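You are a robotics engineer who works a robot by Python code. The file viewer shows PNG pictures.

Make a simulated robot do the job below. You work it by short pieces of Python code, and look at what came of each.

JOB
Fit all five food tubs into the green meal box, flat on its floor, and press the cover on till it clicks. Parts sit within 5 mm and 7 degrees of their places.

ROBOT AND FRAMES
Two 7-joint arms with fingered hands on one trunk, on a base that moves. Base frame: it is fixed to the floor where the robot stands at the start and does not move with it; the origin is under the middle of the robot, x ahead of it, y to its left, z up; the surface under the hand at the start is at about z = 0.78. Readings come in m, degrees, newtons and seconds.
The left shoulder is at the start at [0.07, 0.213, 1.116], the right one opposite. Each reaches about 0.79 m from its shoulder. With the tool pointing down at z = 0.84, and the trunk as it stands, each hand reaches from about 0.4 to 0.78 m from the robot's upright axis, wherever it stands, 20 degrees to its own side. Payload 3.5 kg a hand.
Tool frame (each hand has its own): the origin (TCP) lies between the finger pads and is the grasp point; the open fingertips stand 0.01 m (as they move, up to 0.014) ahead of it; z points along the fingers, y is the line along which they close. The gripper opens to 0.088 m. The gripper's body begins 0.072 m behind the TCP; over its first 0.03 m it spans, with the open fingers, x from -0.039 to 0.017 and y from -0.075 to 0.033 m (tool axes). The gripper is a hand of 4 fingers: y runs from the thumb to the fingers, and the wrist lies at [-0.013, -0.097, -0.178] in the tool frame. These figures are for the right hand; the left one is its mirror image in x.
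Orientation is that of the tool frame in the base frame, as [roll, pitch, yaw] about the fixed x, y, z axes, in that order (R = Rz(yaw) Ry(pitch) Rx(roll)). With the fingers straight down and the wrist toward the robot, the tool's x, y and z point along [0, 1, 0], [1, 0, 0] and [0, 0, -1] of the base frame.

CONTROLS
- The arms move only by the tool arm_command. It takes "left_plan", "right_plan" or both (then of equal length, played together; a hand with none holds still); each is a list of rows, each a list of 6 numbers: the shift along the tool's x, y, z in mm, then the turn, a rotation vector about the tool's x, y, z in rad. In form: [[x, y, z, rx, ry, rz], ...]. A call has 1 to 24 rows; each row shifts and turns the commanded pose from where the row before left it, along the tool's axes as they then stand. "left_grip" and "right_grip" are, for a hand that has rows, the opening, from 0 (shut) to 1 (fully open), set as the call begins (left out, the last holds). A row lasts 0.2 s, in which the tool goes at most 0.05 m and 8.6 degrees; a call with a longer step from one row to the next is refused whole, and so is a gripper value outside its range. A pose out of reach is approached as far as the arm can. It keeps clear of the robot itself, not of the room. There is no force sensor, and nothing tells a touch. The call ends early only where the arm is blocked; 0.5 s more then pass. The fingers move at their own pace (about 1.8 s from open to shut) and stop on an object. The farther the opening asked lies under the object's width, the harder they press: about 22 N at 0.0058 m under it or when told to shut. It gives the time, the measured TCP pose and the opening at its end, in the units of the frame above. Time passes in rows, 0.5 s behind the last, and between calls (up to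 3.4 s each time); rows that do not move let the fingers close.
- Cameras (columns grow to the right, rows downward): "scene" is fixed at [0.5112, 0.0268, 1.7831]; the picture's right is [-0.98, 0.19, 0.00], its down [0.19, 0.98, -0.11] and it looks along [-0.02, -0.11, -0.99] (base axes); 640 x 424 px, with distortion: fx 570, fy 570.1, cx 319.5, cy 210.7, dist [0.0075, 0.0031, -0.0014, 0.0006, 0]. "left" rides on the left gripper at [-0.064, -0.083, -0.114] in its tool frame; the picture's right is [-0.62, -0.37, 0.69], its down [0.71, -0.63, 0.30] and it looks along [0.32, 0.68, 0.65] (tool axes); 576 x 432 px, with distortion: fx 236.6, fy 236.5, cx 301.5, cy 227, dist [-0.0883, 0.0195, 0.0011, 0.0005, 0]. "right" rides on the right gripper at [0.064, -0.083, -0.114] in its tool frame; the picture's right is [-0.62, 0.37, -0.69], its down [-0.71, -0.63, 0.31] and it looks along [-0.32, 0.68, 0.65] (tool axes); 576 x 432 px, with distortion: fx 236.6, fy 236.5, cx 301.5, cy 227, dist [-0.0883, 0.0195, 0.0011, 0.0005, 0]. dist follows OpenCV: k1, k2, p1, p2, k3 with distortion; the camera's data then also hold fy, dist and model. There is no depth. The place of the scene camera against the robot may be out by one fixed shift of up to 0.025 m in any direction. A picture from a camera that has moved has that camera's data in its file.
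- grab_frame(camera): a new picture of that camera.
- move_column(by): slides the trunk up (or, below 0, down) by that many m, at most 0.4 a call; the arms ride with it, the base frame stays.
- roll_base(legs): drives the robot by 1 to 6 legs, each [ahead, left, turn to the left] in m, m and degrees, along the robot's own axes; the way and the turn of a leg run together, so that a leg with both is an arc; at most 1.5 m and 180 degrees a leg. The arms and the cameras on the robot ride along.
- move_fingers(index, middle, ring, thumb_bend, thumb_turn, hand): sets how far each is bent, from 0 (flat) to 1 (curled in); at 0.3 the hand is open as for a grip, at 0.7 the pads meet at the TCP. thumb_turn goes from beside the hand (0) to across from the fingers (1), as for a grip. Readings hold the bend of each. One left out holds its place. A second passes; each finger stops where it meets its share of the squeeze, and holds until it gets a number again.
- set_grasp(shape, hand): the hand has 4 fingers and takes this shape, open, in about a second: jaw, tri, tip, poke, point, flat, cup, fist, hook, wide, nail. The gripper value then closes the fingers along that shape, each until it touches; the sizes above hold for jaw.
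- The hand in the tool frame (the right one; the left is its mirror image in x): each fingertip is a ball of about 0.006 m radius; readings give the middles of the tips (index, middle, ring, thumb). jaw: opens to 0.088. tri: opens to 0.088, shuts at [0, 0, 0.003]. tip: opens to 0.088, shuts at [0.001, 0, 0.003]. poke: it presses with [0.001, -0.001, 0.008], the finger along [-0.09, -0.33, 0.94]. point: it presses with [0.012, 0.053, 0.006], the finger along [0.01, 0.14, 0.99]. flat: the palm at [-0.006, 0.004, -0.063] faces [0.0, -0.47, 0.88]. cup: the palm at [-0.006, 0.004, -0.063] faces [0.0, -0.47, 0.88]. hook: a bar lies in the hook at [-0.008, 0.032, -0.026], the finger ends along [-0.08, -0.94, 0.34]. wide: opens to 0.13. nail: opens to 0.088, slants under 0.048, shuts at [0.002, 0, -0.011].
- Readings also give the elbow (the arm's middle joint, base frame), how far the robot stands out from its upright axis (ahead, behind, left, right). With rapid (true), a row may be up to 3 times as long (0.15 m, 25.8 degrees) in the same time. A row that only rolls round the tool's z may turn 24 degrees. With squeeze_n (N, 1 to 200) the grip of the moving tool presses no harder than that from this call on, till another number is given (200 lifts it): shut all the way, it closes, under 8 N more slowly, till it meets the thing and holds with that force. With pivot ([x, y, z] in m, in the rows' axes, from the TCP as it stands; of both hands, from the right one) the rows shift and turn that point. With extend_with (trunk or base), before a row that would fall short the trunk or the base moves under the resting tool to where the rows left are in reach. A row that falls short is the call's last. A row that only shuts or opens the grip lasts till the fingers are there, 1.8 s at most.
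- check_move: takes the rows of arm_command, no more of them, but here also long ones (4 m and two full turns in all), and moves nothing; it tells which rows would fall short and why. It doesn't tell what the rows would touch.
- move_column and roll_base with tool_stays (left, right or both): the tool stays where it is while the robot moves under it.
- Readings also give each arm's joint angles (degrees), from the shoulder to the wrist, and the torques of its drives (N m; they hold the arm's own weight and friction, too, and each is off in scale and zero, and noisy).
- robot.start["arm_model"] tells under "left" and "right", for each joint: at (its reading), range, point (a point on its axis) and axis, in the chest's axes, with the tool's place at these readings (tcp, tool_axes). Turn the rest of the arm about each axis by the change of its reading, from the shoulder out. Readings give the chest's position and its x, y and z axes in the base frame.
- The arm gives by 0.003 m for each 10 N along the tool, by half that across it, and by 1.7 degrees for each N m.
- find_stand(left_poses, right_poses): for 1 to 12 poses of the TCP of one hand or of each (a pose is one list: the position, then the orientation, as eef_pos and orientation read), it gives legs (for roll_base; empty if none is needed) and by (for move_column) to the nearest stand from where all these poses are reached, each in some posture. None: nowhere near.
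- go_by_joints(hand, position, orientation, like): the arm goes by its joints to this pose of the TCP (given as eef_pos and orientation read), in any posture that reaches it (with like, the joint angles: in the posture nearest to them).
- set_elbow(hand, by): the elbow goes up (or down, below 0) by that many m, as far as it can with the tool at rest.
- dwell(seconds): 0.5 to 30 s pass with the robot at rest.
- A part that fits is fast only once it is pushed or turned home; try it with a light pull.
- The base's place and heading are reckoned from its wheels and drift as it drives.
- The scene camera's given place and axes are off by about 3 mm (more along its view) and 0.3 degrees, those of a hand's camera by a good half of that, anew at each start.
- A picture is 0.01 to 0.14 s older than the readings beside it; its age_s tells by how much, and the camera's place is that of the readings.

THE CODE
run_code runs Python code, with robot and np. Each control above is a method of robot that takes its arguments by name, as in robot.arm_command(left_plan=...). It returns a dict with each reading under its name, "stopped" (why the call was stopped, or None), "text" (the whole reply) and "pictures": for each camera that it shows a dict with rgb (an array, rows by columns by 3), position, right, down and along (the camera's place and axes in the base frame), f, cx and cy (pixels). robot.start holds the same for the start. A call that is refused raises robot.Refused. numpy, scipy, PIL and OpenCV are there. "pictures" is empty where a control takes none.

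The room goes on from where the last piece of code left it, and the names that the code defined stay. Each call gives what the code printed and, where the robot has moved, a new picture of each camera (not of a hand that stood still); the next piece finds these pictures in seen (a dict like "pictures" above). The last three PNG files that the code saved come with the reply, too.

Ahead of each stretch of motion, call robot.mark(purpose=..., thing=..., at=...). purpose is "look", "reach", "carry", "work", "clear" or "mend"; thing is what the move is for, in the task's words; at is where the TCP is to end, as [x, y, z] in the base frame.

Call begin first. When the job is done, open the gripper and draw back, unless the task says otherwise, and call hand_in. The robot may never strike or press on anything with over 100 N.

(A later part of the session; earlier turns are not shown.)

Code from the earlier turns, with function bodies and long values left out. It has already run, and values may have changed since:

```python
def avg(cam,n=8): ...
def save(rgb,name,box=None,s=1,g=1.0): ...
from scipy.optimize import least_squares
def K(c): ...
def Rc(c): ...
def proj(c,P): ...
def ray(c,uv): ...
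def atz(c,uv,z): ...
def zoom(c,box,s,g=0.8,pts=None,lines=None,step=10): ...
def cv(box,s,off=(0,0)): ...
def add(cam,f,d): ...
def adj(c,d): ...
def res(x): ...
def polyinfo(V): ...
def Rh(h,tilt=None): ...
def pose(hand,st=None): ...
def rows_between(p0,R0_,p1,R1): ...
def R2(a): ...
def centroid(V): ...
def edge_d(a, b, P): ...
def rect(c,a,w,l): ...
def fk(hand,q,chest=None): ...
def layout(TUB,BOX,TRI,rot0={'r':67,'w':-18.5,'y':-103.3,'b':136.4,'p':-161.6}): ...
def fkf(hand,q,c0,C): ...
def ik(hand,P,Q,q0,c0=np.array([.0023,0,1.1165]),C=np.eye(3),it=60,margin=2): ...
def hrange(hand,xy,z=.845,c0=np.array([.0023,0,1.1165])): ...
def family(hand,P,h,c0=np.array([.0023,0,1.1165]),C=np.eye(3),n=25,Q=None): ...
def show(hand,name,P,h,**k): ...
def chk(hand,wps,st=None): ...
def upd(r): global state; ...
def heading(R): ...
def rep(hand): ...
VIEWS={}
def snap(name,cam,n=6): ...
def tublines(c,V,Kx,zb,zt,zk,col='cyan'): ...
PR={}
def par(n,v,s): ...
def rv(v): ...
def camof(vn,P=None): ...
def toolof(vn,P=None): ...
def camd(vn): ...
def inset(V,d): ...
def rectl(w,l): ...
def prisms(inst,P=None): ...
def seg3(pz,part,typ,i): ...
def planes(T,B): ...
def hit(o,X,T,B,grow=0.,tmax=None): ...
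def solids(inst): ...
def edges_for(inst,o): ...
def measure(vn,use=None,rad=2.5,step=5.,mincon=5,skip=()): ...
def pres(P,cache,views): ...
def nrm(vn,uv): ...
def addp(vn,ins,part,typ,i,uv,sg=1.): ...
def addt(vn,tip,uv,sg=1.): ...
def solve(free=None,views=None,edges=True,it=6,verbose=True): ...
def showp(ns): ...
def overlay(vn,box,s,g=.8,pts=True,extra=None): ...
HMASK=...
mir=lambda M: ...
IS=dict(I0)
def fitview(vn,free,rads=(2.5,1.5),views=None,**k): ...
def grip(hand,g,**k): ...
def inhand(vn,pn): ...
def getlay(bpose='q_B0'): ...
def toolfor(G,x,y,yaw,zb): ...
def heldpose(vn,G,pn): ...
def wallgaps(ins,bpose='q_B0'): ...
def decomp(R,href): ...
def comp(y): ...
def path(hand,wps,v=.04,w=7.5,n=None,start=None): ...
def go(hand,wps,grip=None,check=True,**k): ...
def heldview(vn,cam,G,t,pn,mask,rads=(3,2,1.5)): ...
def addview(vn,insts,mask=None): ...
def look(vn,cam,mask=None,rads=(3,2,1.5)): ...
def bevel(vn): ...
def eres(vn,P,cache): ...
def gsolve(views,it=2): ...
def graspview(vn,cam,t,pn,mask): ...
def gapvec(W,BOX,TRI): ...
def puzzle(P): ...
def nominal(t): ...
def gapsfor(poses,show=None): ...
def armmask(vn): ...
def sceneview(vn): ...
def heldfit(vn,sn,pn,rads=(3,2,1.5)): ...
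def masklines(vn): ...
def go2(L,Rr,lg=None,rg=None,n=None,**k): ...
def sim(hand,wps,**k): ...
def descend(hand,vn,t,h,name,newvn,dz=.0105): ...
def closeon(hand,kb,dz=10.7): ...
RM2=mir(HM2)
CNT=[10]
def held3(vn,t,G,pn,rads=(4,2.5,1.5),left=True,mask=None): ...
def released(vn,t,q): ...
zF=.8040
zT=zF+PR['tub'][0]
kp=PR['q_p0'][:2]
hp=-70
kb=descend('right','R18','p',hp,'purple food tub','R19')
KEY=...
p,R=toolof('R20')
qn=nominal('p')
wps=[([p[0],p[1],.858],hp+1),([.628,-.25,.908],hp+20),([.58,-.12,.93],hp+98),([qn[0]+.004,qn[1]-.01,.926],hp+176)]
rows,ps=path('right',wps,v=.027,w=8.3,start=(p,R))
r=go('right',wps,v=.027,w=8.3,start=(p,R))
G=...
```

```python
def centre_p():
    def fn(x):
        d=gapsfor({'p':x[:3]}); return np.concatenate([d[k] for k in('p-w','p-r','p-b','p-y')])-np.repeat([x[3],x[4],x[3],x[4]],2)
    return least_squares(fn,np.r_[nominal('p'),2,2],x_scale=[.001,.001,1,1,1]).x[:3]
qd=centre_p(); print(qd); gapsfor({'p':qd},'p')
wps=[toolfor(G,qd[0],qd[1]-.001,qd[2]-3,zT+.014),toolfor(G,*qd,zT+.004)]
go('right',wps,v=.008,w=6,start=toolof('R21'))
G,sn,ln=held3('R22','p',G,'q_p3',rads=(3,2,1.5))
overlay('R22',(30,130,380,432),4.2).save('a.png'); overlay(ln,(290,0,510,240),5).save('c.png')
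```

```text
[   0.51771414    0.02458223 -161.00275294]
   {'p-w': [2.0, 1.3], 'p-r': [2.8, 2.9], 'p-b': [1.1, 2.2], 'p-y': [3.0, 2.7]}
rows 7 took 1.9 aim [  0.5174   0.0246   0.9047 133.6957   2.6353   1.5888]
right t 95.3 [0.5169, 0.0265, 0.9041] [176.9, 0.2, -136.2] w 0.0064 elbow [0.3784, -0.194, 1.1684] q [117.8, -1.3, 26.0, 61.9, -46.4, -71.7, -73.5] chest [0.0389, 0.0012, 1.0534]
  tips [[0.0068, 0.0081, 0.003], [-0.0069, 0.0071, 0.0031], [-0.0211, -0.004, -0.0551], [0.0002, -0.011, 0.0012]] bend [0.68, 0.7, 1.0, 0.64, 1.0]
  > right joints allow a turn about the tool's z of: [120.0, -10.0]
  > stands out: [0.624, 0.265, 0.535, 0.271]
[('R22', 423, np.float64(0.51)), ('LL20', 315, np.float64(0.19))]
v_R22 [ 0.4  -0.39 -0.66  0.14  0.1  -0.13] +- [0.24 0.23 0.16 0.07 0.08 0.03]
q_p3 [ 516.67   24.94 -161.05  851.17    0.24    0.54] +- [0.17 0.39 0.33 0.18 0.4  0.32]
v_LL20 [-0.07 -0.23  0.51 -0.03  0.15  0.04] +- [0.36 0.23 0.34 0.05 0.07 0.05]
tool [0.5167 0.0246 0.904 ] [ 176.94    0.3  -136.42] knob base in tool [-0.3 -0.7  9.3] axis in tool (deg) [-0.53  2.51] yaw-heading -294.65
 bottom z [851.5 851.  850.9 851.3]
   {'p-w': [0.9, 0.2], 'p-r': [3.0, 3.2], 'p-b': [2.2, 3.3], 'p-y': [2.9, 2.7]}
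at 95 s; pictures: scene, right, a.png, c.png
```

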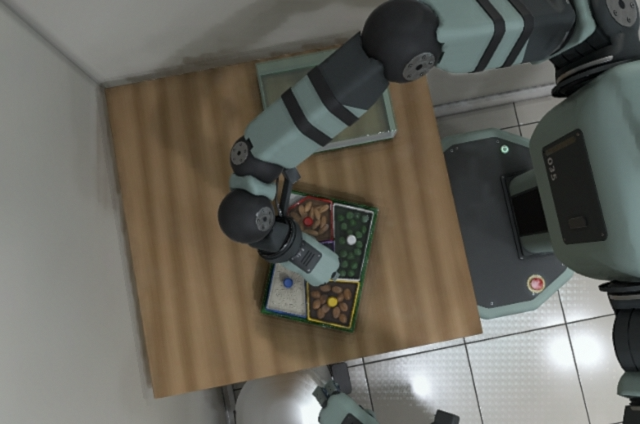

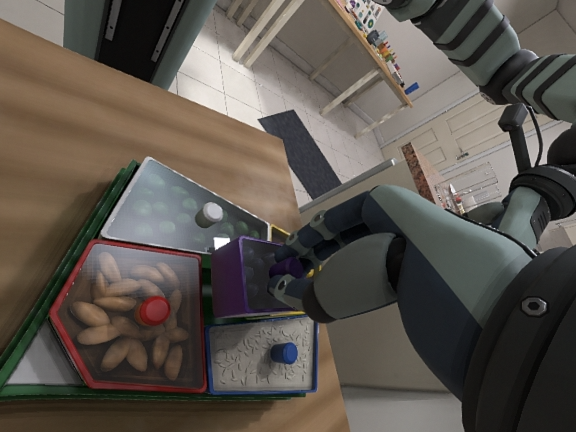

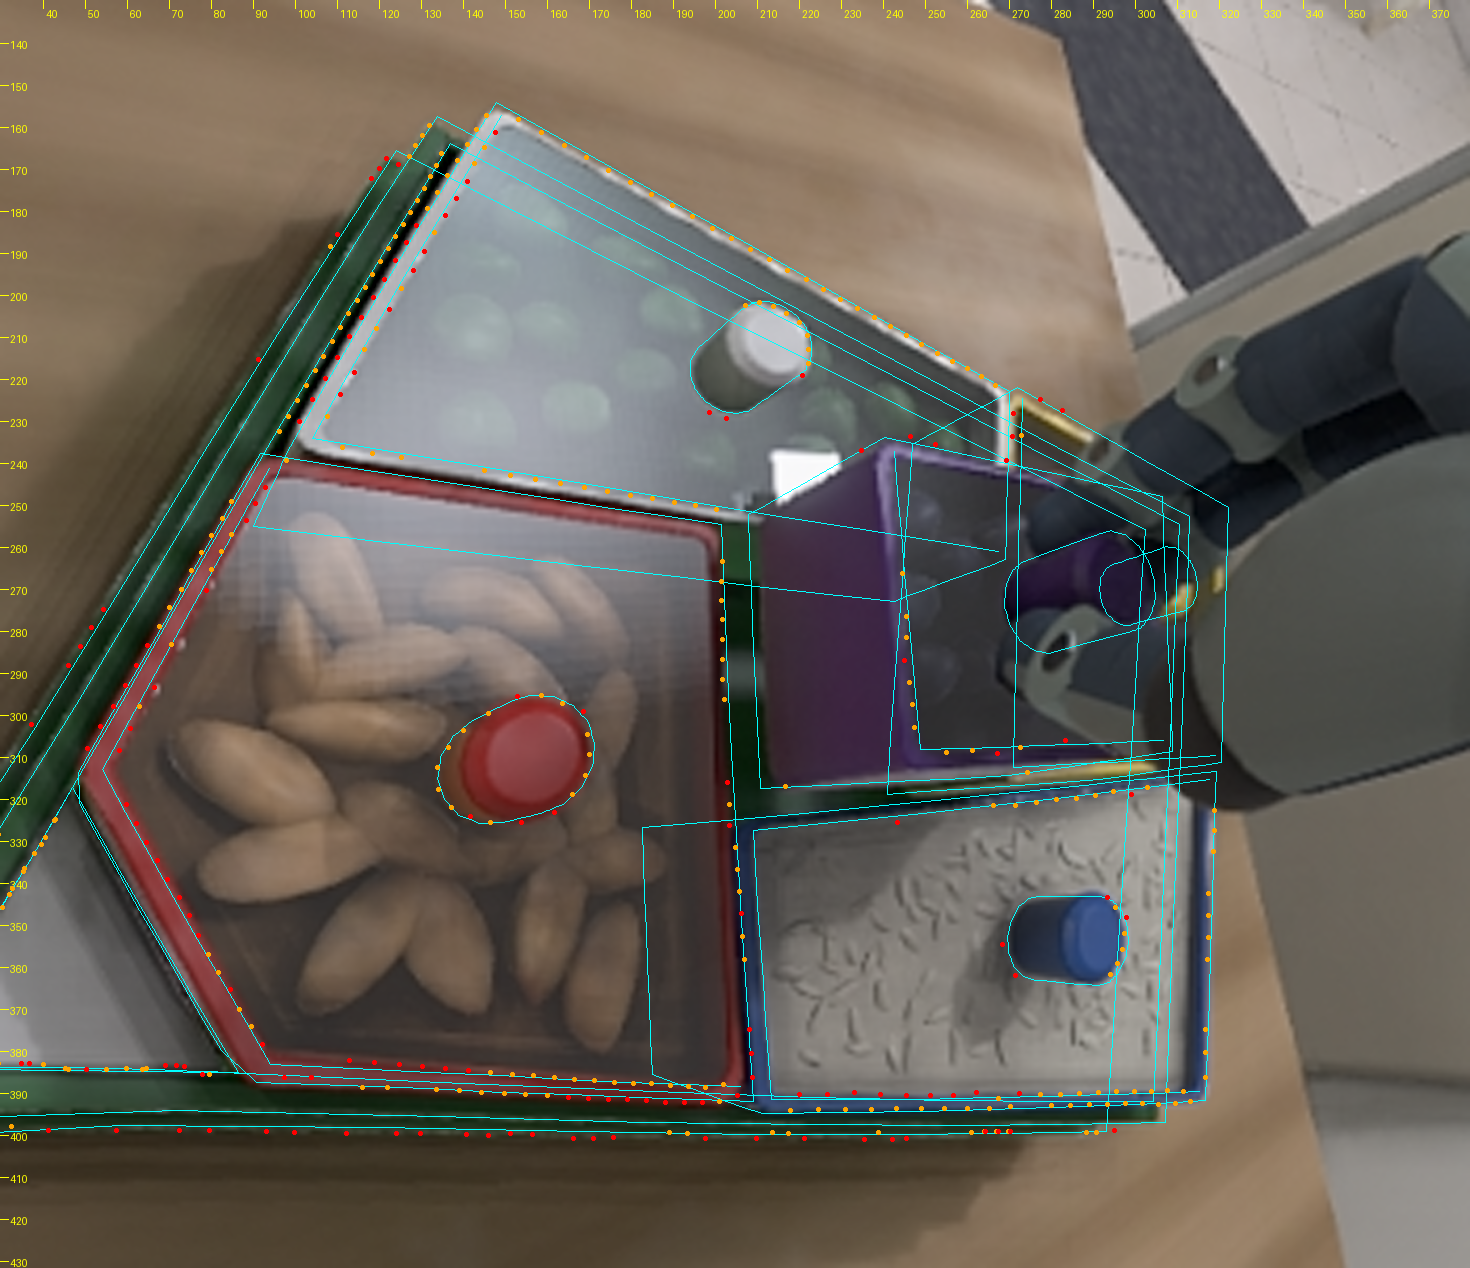

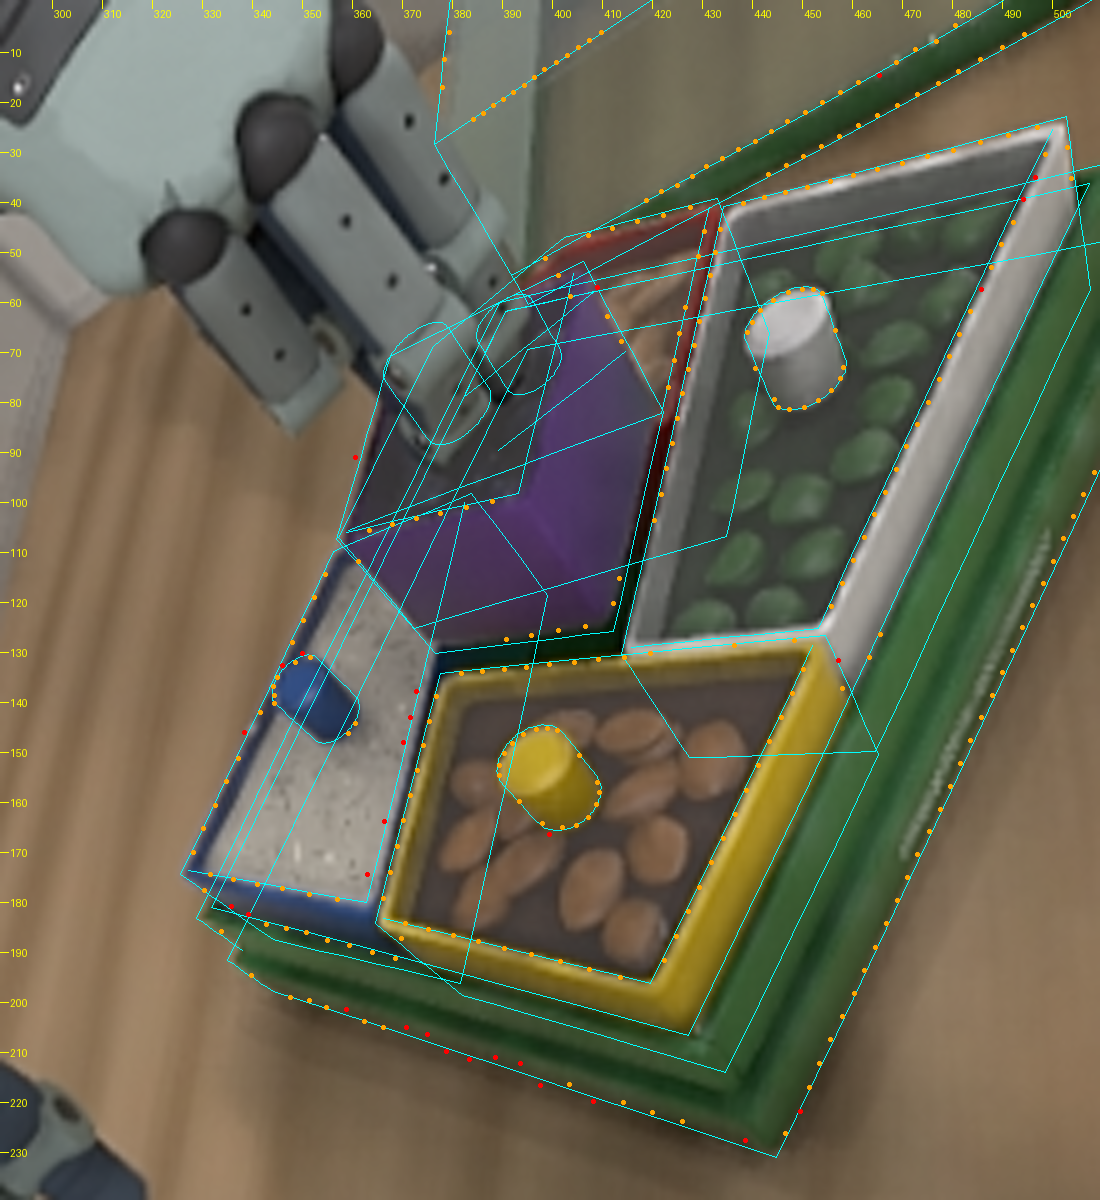

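```python
KEY=['S1','R0','L0','L1','L2','L6','L10','R3','L15','L18','R4','R7','R10','R11','R14','R15','R17','L21','S21','R18','R19','R21','LL19','R22','LL20']
gsolve(KEY,1)
for v in ['R17','L21','S21','R21','LL19','R22','LL20']: measure(v,rad=2)
gsolve(KEY,1)
showp(['zt','tub','q_B0','box','q_w_in','q_y_in','q_r_in','q_b_in','q_p3','v_R22']); gapsfor({'p':PR['q_p3']},'')
def topgaps(pn):
    T={t:prisms(IS[t])['body'][0][:,:2] for t in 'rwyb'}; B=prisms(('p',pn))['body'][1][:,:2]
    print('rim gaps',{k:(edge_d(T[k][i],T[k][0],B[j])*1000).round(1).tolist() for k,i,j in(('w',3,[3,0]),('r',4,[2,3]),('b',3,[1,2]),('y',3,[0,1]))})
topgaps('q_p3')
overlay('R22',(130,190,350,410),6.5).save('a.png')
```

```text
{'S1': (571, 0.29), 'R0': (495, 0.23), 'L0': (402, 0.19), 'L1': (466, 0.17), 'L2': (349, 0.15), 'L6': (218, 0.15), 'L10': (231, 0.27), 'R3': (568, 0.31), 'L15': (537, 0.18), 'L18': (514, 0.35), 'R4': (157, 0.24), 'R7': (389, 0.31), 'R10': (319, 0.32), 'R11': (138, 0.34), 'R14': (319, 0.25), 'R15': (324, 0.26), 'R17': (360, 0.2), 'L21': (366, 0.23), 'S21': (333, 0.38), 'R18': (123, 0.21), 'R19': (102, 0.25), 'R21': (361, 0.28), 'LL19': (318, 0.19), 'R22': (423, 0.41), 'LL20': (315, 0.2)}
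{'S1': (571, 0.3), 'R0': (495, 0.23), 'L0': (402, 0.18), 'L1': (466, 0.17), 'L2': (349, 0.15), 'L6': (218, 0.15), 'L10': (231, 0.26), 'R3': (568, 0.3), 'L15': (537, 0.17), 'L18': (514, 0.35), 'R4': (157, 0.24), 'R7': (389, 0.31), 'R10': (319, 0.33), 'R11': (138, 0.35), 'R14': (319, 0.25), 'R15': (324, 0.26), 'R17': (361, 0.2), 'L21': (368, 0.23), 'S21': (339, 0.41), 'R18': (123, 0.23), 'R19': (102, 0.25), 'R21': (366, 0.29), 'LL19': (324, 0.2), 'R22': (473, 0.46), 'LL20': (311, 0.21)}
zt [779.96] +- [0.48]
tub [43.36 16.45  7.54  2.02 -0.55 -1.07] +- [0.23 0.1  0.03 0.04 0.11 0.17]
q_B0 [517.37  23.94 156.78] +- [0.23 0.21 0.06]
box [143.94 199.41   4.4   47.99  24.87  25.23   4.43  29.52  29.98  48.03] +- [0.17 0.22 0.07 0.2  0.32 0.31 0.07 0.23 0.26 0.22]
q_w_in [461.56   2.24 -19.13 803.21  -0.25   0.18] +- [0.27 0.24 0.16 0.49 0.09 0.14]
q_y_in [ 510.5    94.07 -104.89  803.79   -0.28    0.61] +- [0.28 0.28 0.23 0.49 0.12 0.13]
q_r_in [525.36 -40.32  68.1  804.31  -0.12  -0.78] +- [0.28 0.25 0.21 0.5  0.16 0.18]
q_b_in [573.75  50.76 137.69 803.22   0.41   1.52] +- [0.36 0.33 0.15 0.51 0.21 0.3 ]
q_p3 [ 516.54   25.23 -160.96  851.46    0.4     0.62] +- [0.31 0.34 0.36 0.51 0.27 0.31]
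v_R22 [ 0.13 -0.2  -0.49  0.1   0.01 -0.07] +- [0.4  0.4  0.29 0.09 0.09 0.05]
   {'r-w3': [0.5, 0.5], 'r-w0': [0.8, 0.6], 'r-tri': [0.4, 0.5], 'w-w0': [2.7, 3.0], 'w-w1': [0.7, 1.0], 'y-w1': [-0.5, 0.0], 'y-w2': [0.7, 1.1], 'b-w2': [3.1, 1.7], 'b-w3': [2.8, 0.7], 'r-w': [2.2, 2.2], 'w-y': [1.2, 0.8], 'y-b': [0.9, 2.2], 'b-r': [2.2, 1.7], 'p-w': [0.3, -0.3], 'p-r': [3.0, 3.1], 'p-b': [2.2, 3.1], 'p-y': [2.6, 2.1]}
rim gaps {'w': [0.2, -0.4], 'r': [3.0, 3.1], 'b': [3.4, 4.3], 'y': [2.9, 2.5]}
at 95 s; pictures: a.png
```

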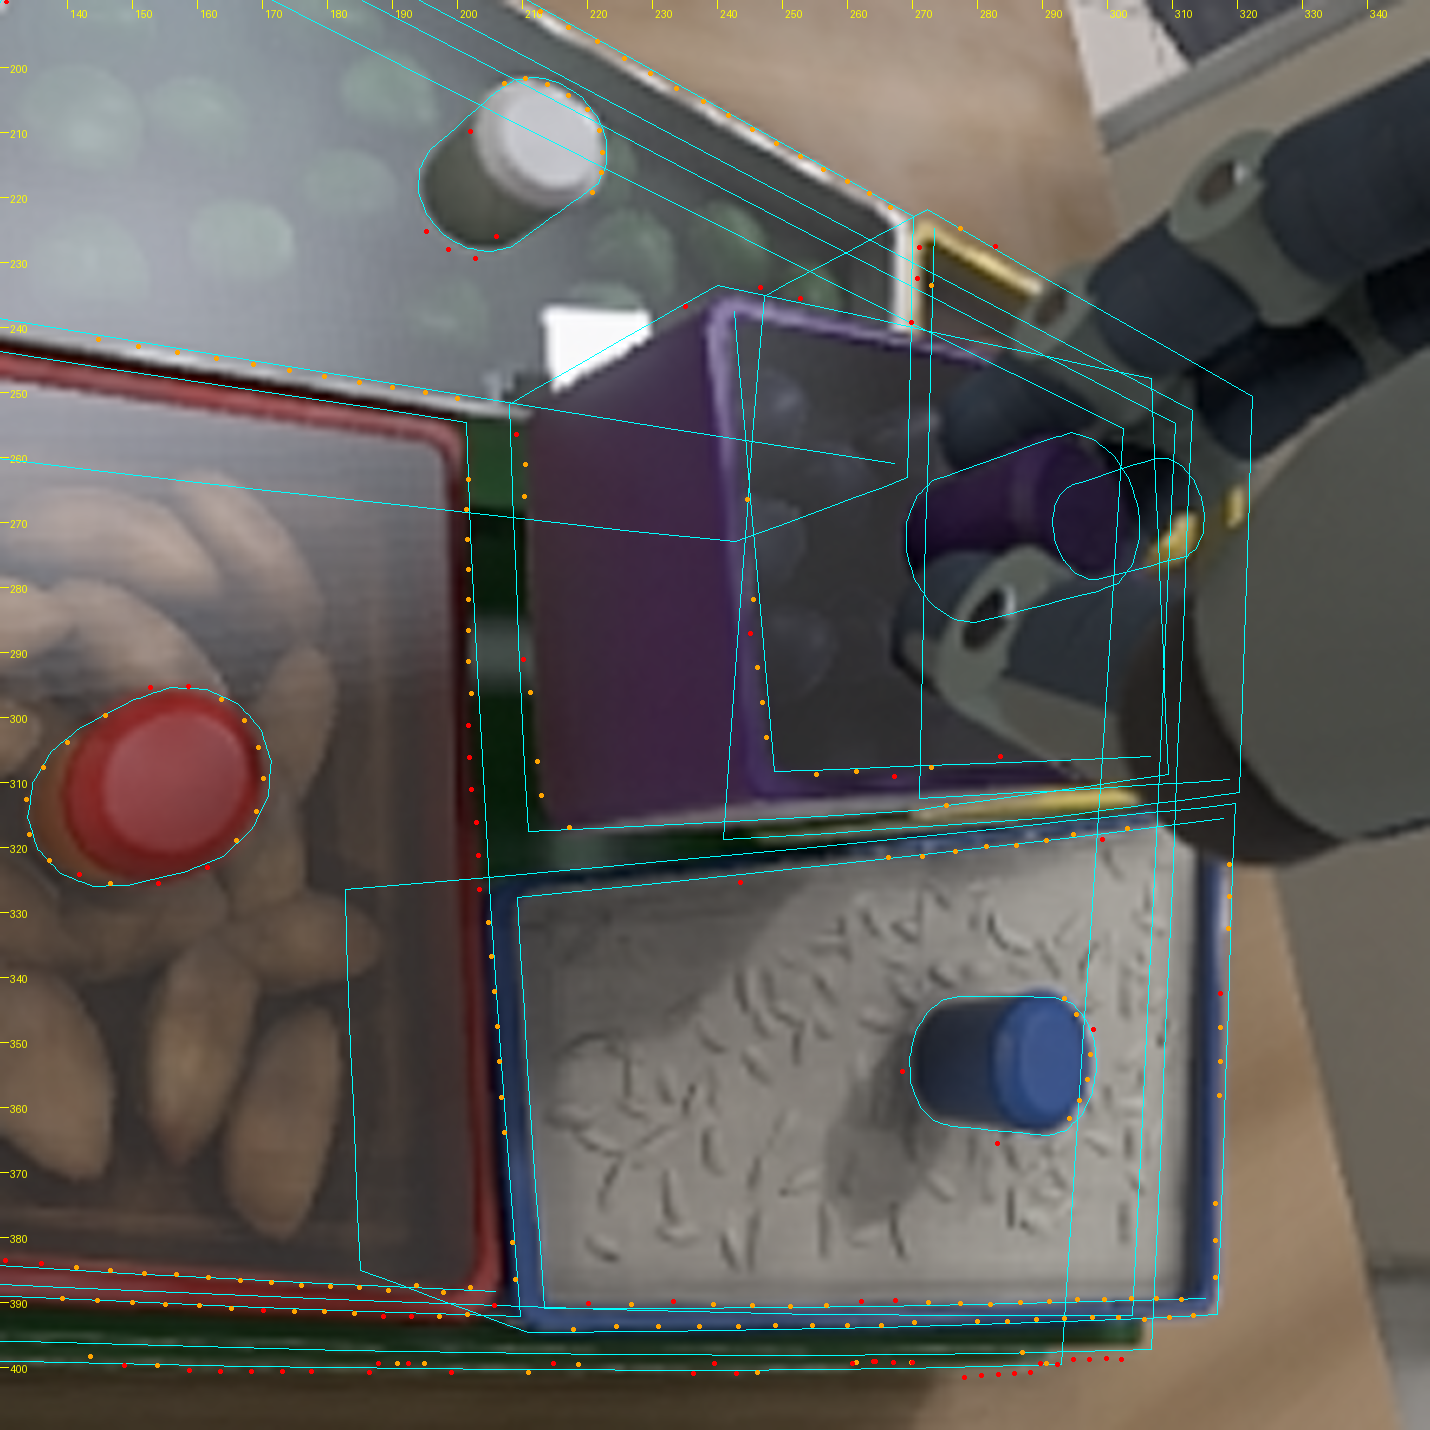

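```python
import inspect
print(PR['q_p3'], pose('right'))
```

```text
[   0.51653972    0.02523337 -160.96228663    0.85145865    0.40045446    0.61664388] (array([0.5169, 0.0265, 0.9041]), array([[-0.72175583, -0.69126659, -0.03491455],
       [-0.69213896,  0.7205734 ,  0.04144443],
       [-0.00349065,  0.05407848, -0.99853059]]))
at 95 s; pictures: none, as the robot has not moved
```

```python
CNT[0]=30
G=inhand('R22','q_p3'); qp=centre_p(); print(qp, nominal('p')); print(gapsfor({'p':qp}))
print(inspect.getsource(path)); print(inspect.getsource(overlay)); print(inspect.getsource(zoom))
print(toolfor(G,qp[0],qp[1],qp[2],0.8514), toolof('R22'))
overlay('R22',(100,60,500,400),2)
```

```text
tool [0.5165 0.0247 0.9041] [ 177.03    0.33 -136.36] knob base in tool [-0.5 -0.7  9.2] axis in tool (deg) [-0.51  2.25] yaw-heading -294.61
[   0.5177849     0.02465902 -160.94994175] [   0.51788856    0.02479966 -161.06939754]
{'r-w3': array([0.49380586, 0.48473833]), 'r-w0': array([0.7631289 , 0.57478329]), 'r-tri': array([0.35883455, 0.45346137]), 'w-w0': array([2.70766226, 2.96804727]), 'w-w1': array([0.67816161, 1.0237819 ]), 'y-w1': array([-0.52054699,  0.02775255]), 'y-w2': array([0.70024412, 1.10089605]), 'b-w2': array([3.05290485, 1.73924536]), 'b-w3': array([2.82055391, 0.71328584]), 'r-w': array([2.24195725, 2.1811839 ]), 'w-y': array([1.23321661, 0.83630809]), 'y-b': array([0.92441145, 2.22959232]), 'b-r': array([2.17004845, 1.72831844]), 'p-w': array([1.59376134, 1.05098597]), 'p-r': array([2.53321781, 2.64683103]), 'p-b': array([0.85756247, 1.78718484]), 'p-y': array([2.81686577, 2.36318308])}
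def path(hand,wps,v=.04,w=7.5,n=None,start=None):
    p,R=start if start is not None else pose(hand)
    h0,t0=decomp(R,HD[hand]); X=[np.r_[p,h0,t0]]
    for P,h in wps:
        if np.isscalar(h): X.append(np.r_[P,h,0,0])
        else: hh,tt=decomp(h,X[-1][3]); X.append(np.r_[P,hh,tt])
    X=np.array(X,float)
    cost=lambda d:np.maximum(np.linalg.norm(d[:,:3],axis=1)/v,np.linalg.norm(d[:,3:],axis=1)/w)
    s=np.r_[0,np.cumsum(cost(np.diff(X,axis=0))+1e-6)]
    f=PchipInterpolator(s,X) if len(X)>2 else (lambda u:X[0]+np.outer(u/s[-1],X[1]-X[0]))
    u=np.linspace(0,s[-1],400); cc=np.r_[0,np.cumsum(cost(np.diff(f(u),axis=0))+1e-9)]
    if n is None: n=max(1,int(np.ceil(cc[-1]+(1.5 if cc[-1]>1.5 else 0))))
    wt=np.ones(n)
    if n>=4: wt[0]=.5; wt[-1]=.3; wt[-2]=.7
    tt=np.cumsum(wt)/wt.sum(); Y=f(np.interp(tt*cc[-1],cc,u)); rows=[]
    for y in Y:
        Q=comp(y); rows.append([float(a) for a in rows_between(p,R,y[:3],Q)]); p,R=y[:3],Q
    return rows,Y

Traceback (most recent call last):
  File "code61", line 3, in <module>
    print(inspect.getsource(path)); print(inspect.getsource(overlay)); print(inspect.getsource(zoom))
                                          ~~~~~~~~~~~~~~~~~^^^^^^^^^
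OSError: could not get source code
at 95 s; pictures: none, as the robot has not moved
```

```python
print(toolfor(G,qp[0],qp[1],qp[2],0.8514), toolof('R22'))
overlay('R22',(100,60,500,400),2)
```

```text
(array([0.51713965, 0.02452135, 0.90399442]), array([[-0.723214  , -0.69004633, -0.02091443],
       [-0.69025046,  0.7228966 ,  0.03431537],
       [-0.00884938,  0.03929147, -0.99905755]])) (array([0.51645079, 0.02471589, 0.90406867]), array([[-0.72344201, -0.68940055, -0.03165657],
       [-0.69004312,  0.72272704,  0.04130072],
       [-0.00588681,  0.05176636, -0.99851042]]))
at 95 s; pictures: none, as the robot has not moved
```

```python
from PIL import Image
import os
print(os.getcwd(), sorted([f for f in os.listdir('.') if f.endswith('png')])[-10:])
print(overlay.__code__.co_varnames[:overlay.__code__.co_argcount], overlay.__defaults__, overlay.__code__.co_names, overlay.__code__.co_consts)
a=robot.grab_frame(camera='right'); print(a.keys() if isinstance(a,dict) else type(a))
```

```text
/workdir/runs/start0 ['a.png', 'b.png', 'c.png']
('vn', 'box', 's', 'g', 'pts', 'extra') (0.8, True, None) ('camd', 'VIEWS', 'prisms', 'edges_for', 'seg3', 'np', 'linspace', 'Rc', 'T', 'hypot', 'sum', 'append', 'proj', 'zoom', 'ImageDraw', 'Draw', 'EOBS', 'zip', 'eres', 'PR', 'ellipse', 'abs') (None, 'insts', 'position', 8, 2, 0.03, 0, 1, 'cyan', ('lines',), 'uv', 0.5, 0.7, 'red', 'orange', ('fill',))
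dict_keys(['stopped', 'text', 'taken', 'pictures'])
at 95 s; pictures: none, as the robot has not moved
```

```python
im=overlay('R22',(150,100,450,350),3); print(type(im))
if im is not None: im.save('a.png')
Image.fromarray(robot.grab_frame(camera='left')['pictures']['left']['rgb']).resize((1152,864)).save('b.png')
Image.fromarray(robot.grab_frame(camera='scene')['pictures']['scene']['rgb']).resize((1280,848)).save('c.png')
```

```text
<class 'PIL.Image.Image'>
at 95 s; pictures: a.png, b.png, c.png
```

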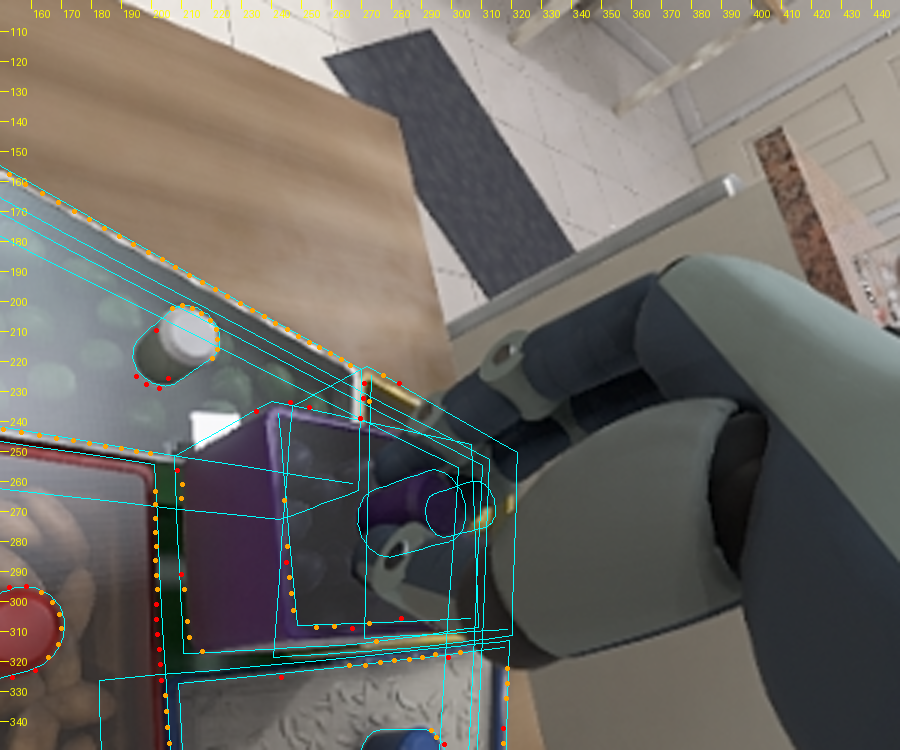

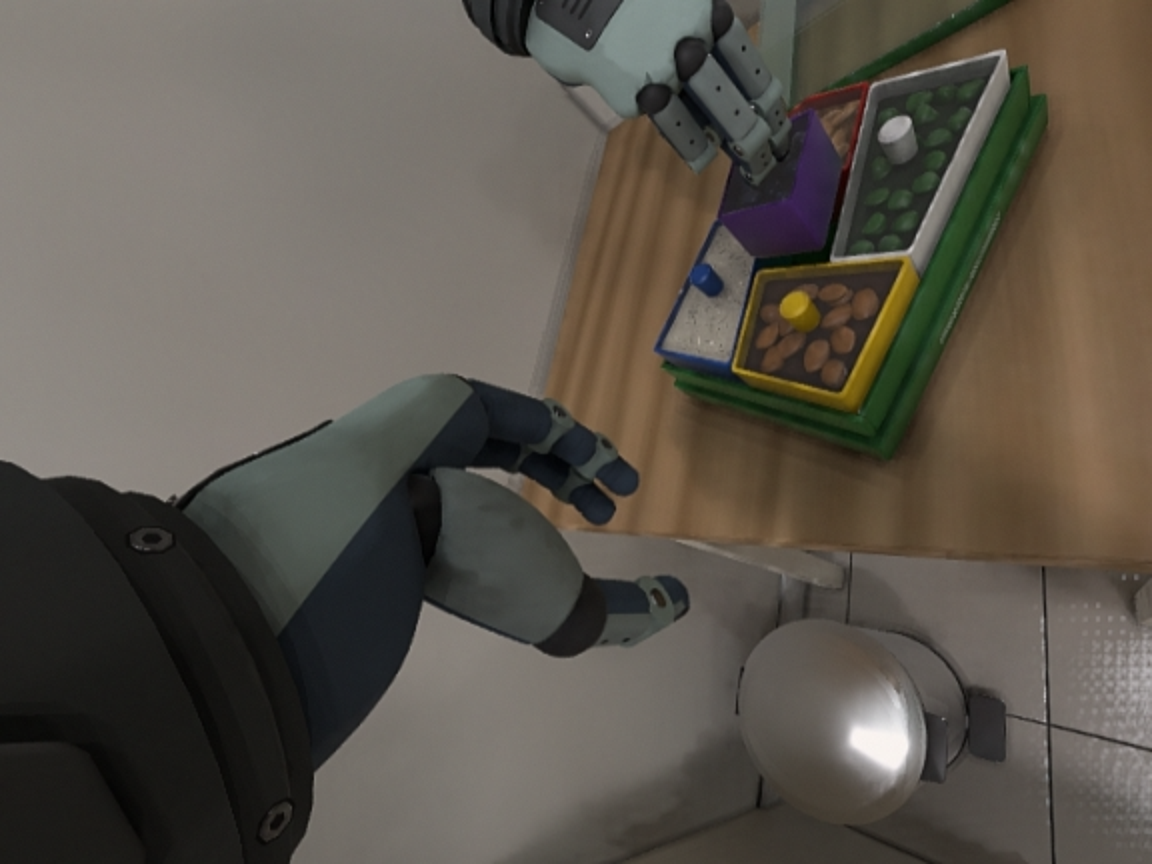

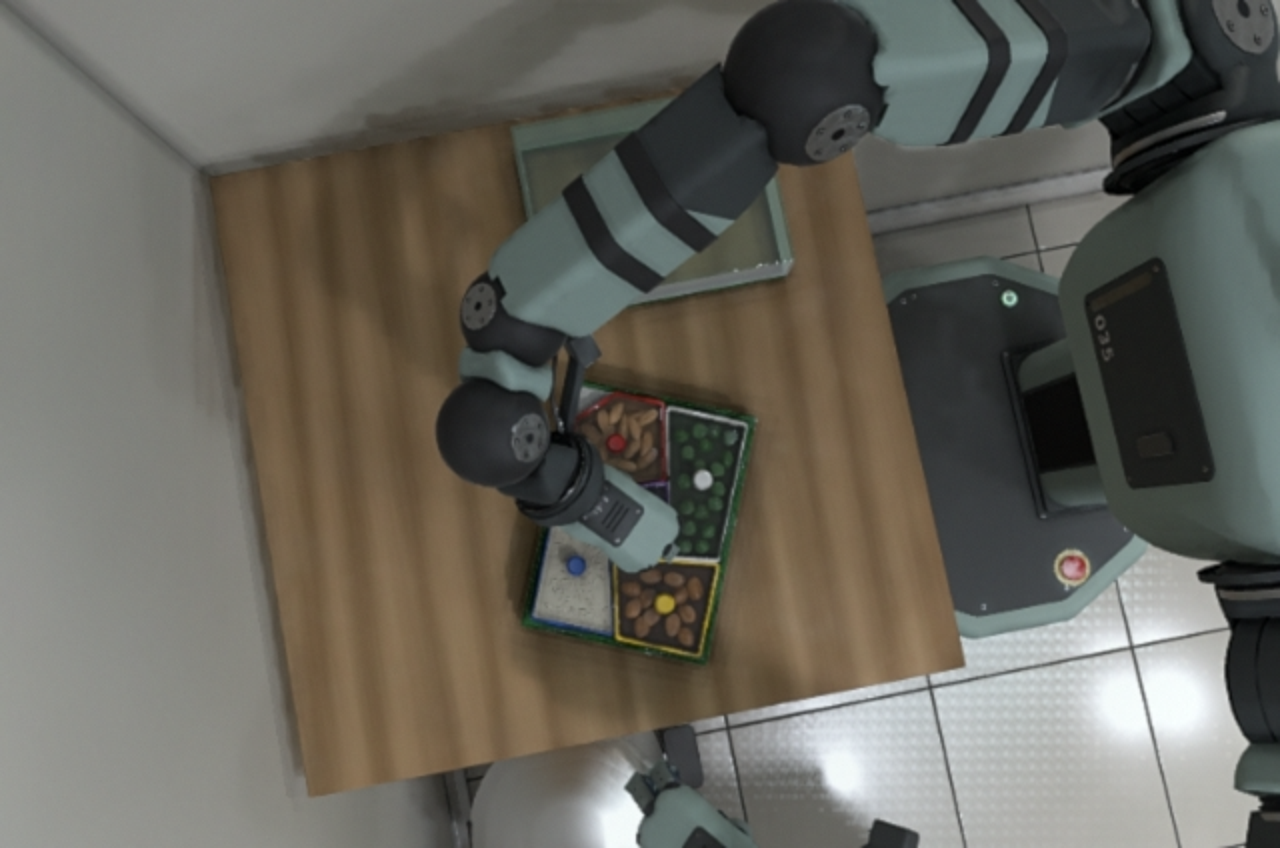

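```python
def orth(R):
    U,S,Vt=np.linalg.svd(R); return U@Vt
p1,R1=toolfor(G,0.5179,0.0247,-161.0,0.8500); R1=orth(R1)
p2,_=toolfor(G,0.5179,0.0247,-161.0,0.8440)
p3,_=toolfor(G,0.5179,0.0247,-161.0,zF+0.003)
print(p1,p3,zF)
robot.mark(purpose='carry',thing='purple food tub',at=[float(a) for a in p3])
p0,R0=toolof('R22')
r=go('right',[(p1,R1),(p2,R1),(p3,R1)],v=.0045,start=(p0,orth(R0)))
G2,sn,ln=held3('R23','p',G,'q_p4')
overlay('R23',(150,150,400,380),3).save('a.png'); overlay(ln,(300,10,560,250),3).save('b.png')
```

```text
[0.51725463 0.02456289 0.90259442] [0.51725463 0.02456289 0.85959442] 0.804
rows 12 took 2.8 aim [  0.5173   0.0246   0.8596 133.6162   1.9738   1.1916]
right t 98.1 [0.5205, 0.0259, 0.859] [177.8, 0.6, -136.3] w 0.0067 elbow [0.3837, -0.1818, 1.1496] q [114.5, -3.9, 20.7, 61.9, -46.7, -66.3, -77.3] chest [0.039, 0.0012, 1.0534]
  tips [[0.0063, 0.0073, 0.0026], [-0.0083, 0.0062, 0.0033], [-0.0211, -0.004, -0.0551], [-0.0007, -0.0124, 0.002]] bend [0.69, 0.7, 1.0, 0.64, 1.0]
  > right joints allow a turn about the tool's z of: [110.0, -80.0]
  > stands out: [0.624, 0.265, 0.536, 0.268]
[('R23', 447, np.float64(0.54)), ('S31', 1, np.float64(0.69)), ('LL31', 312, np.float64(0.24))]
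v_R23 [-0.31  0.16 -2.3   0.16  0.05 -0.15] +- [0.16 0.15 0.11 0.06 0.06 0.03]
q_p4 [ 519.5    23.72 -160.76  807.12   -0.43   -0.12] +- [0.95 0.88 0.76 0.24 0.84 1.21]
v_LL31 [ 0.12 -0.31  0.42 -0.03  0.17  0.07] +- [0.37 0.23 0.35 0.05 0.07 0.05]
tool [0.5184 0.0243 0.8594] [ 177.58    0.64 -136.45] knob base in tool [-0.5 -1.3  8.8] axis in tool (deg) [-0.86  2.81] yaw-heading -294.32
 bottom z [806.8 807.  807.4 807.3]
   {'p-w': [3.6, 2.8], 'p-r': [1.8, 1.8], 'p-b': [-0.9, -0.1], 'p-y': [3.3, 2.7]}
at 98 s; pictures: scene, right, a.png, b.png
```

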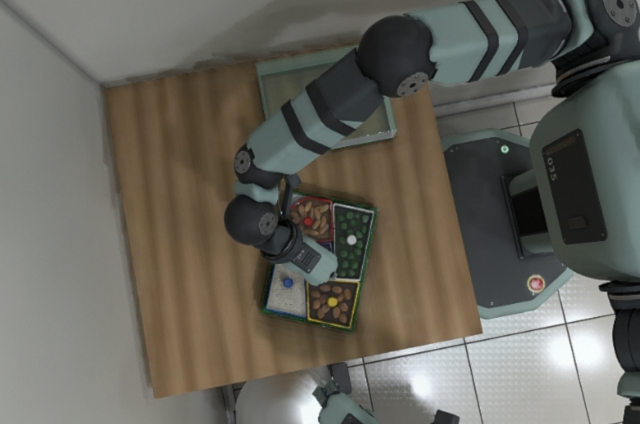

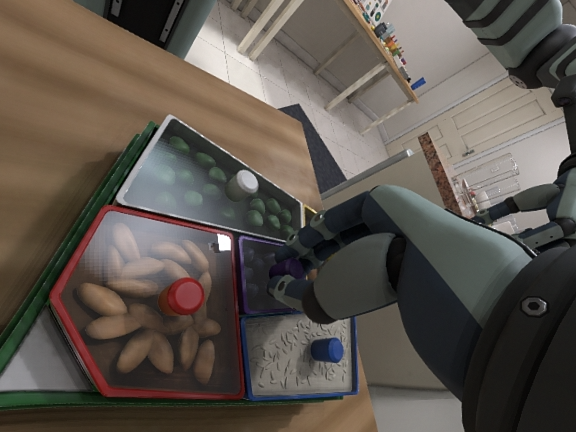

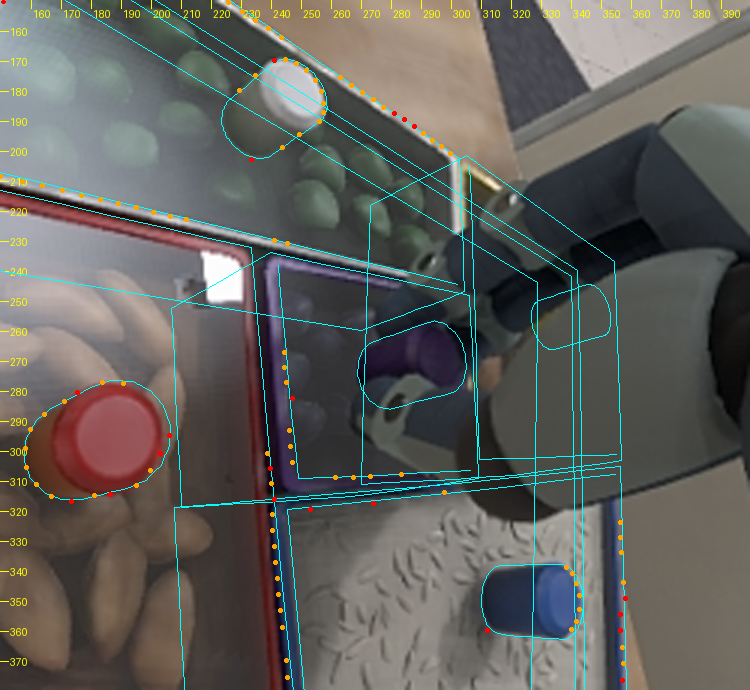

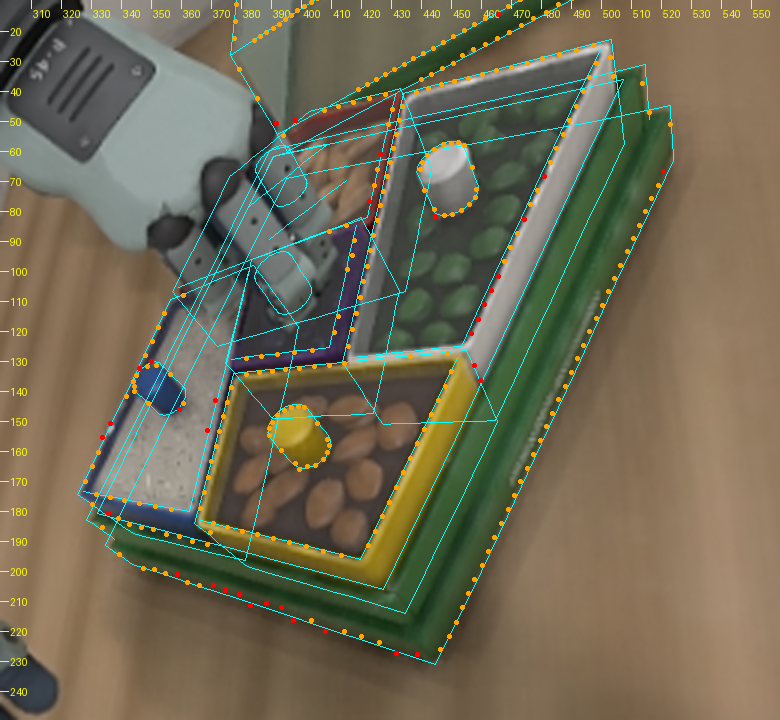

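```python
p0,R0=toolof('R23'); R0=orth(R0)
p4=p0+np.array([-0.0009,0.0005,-(0.8071-(zF-0.0006))])
robot.mark(purpose='carry',thing='purple food tub',at=[float(a) for a in p4])
r=go('right',[(p4,R0)],v=.003,start=(p0,R0))
robot.mark(purpose='clear',thing='purple food tub',at=[float(a) for a in p4+[0,0,.03]])
grip('right',.36)
sn,ln=released('R24','p',[.5183,.0243,-160.9])
overlay('R24',(150,150,400,380),3).save('a.png'); overlay(ln,(300,10,560,250),3).save('b.png')
```

```text
rows 2 took 0.6 aim [  0.5175   0.0248   0.8557 133.5624   2.1925   1.2011]
right t 98.7 [0.5176, 0.027, 0.8559] [177.8, 0.6, -136.3] w 0.0067 elbow [0.3857, -0.1825, 1.1486] q [114.4, -4.2, 20.3, 62.2, -46.8, -65.7, -77.6] chest [0.0389, 0.0012, 1.0534]
  tips [[0.0063, 0.0073, 0.0026], [-0.0083, 0.0062, 0.0033], [-0.0211, -0.004, -0.0551], [-0.0007, -0.0124, 0.002]] bend [0.69, 0.7, 1.0, 0.64, 1.0]
  > right joints allow a turn about the tool's z of: [110.0, -80.0]
  > stands out: [0.623, 0.265, 0.536, 0.268]
right t 100.4 [0.5176, 0.0273, 0.8562] [177.9, 0.6, -136.3] w 0.037 elbow [0.3857, -0.1825, 1.1486] q [114.4, -4.2, 20.3, 62.1, -46.7, -65.7, -77.6] chest [0.04, 0.0015, 1.0529]
  tips [[0.0063, 0.0221, 0.0045], [-0.0084, 0.0226, 0.003], [-0.0208, -0.0061, -0.0471], [0.0003, -0.0294, 0.0016]] bend [0.55, 0.56, 0.95, 0.52, 1.0]
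v_R24 [ 0.39 -0.69 -0.39  0.29  0.05 -0.2 ] +- [0.15 0.14 0.12 0.06 0.06 0.03]
v_LL32 [ 0.22 -0.24  0.32 -0.05  0.18  0.05] +- [0.36 0.23 0.35 0.05 0.07 0.05]
q_p_in [ 519.52   24.81 -161.77  804.08    0.49   -0.22] +- [0.78 1.79 1.07 0.34 1.65 1.18]
   {'p-w': [2.9, 3.2], 'p-r': [2.5, 3.3], 'p-b': [-1.2, 0.5], 'p-y': [1.9, 2.1]}
at 100 s; pictures: scene, right, a.png, b.png
```

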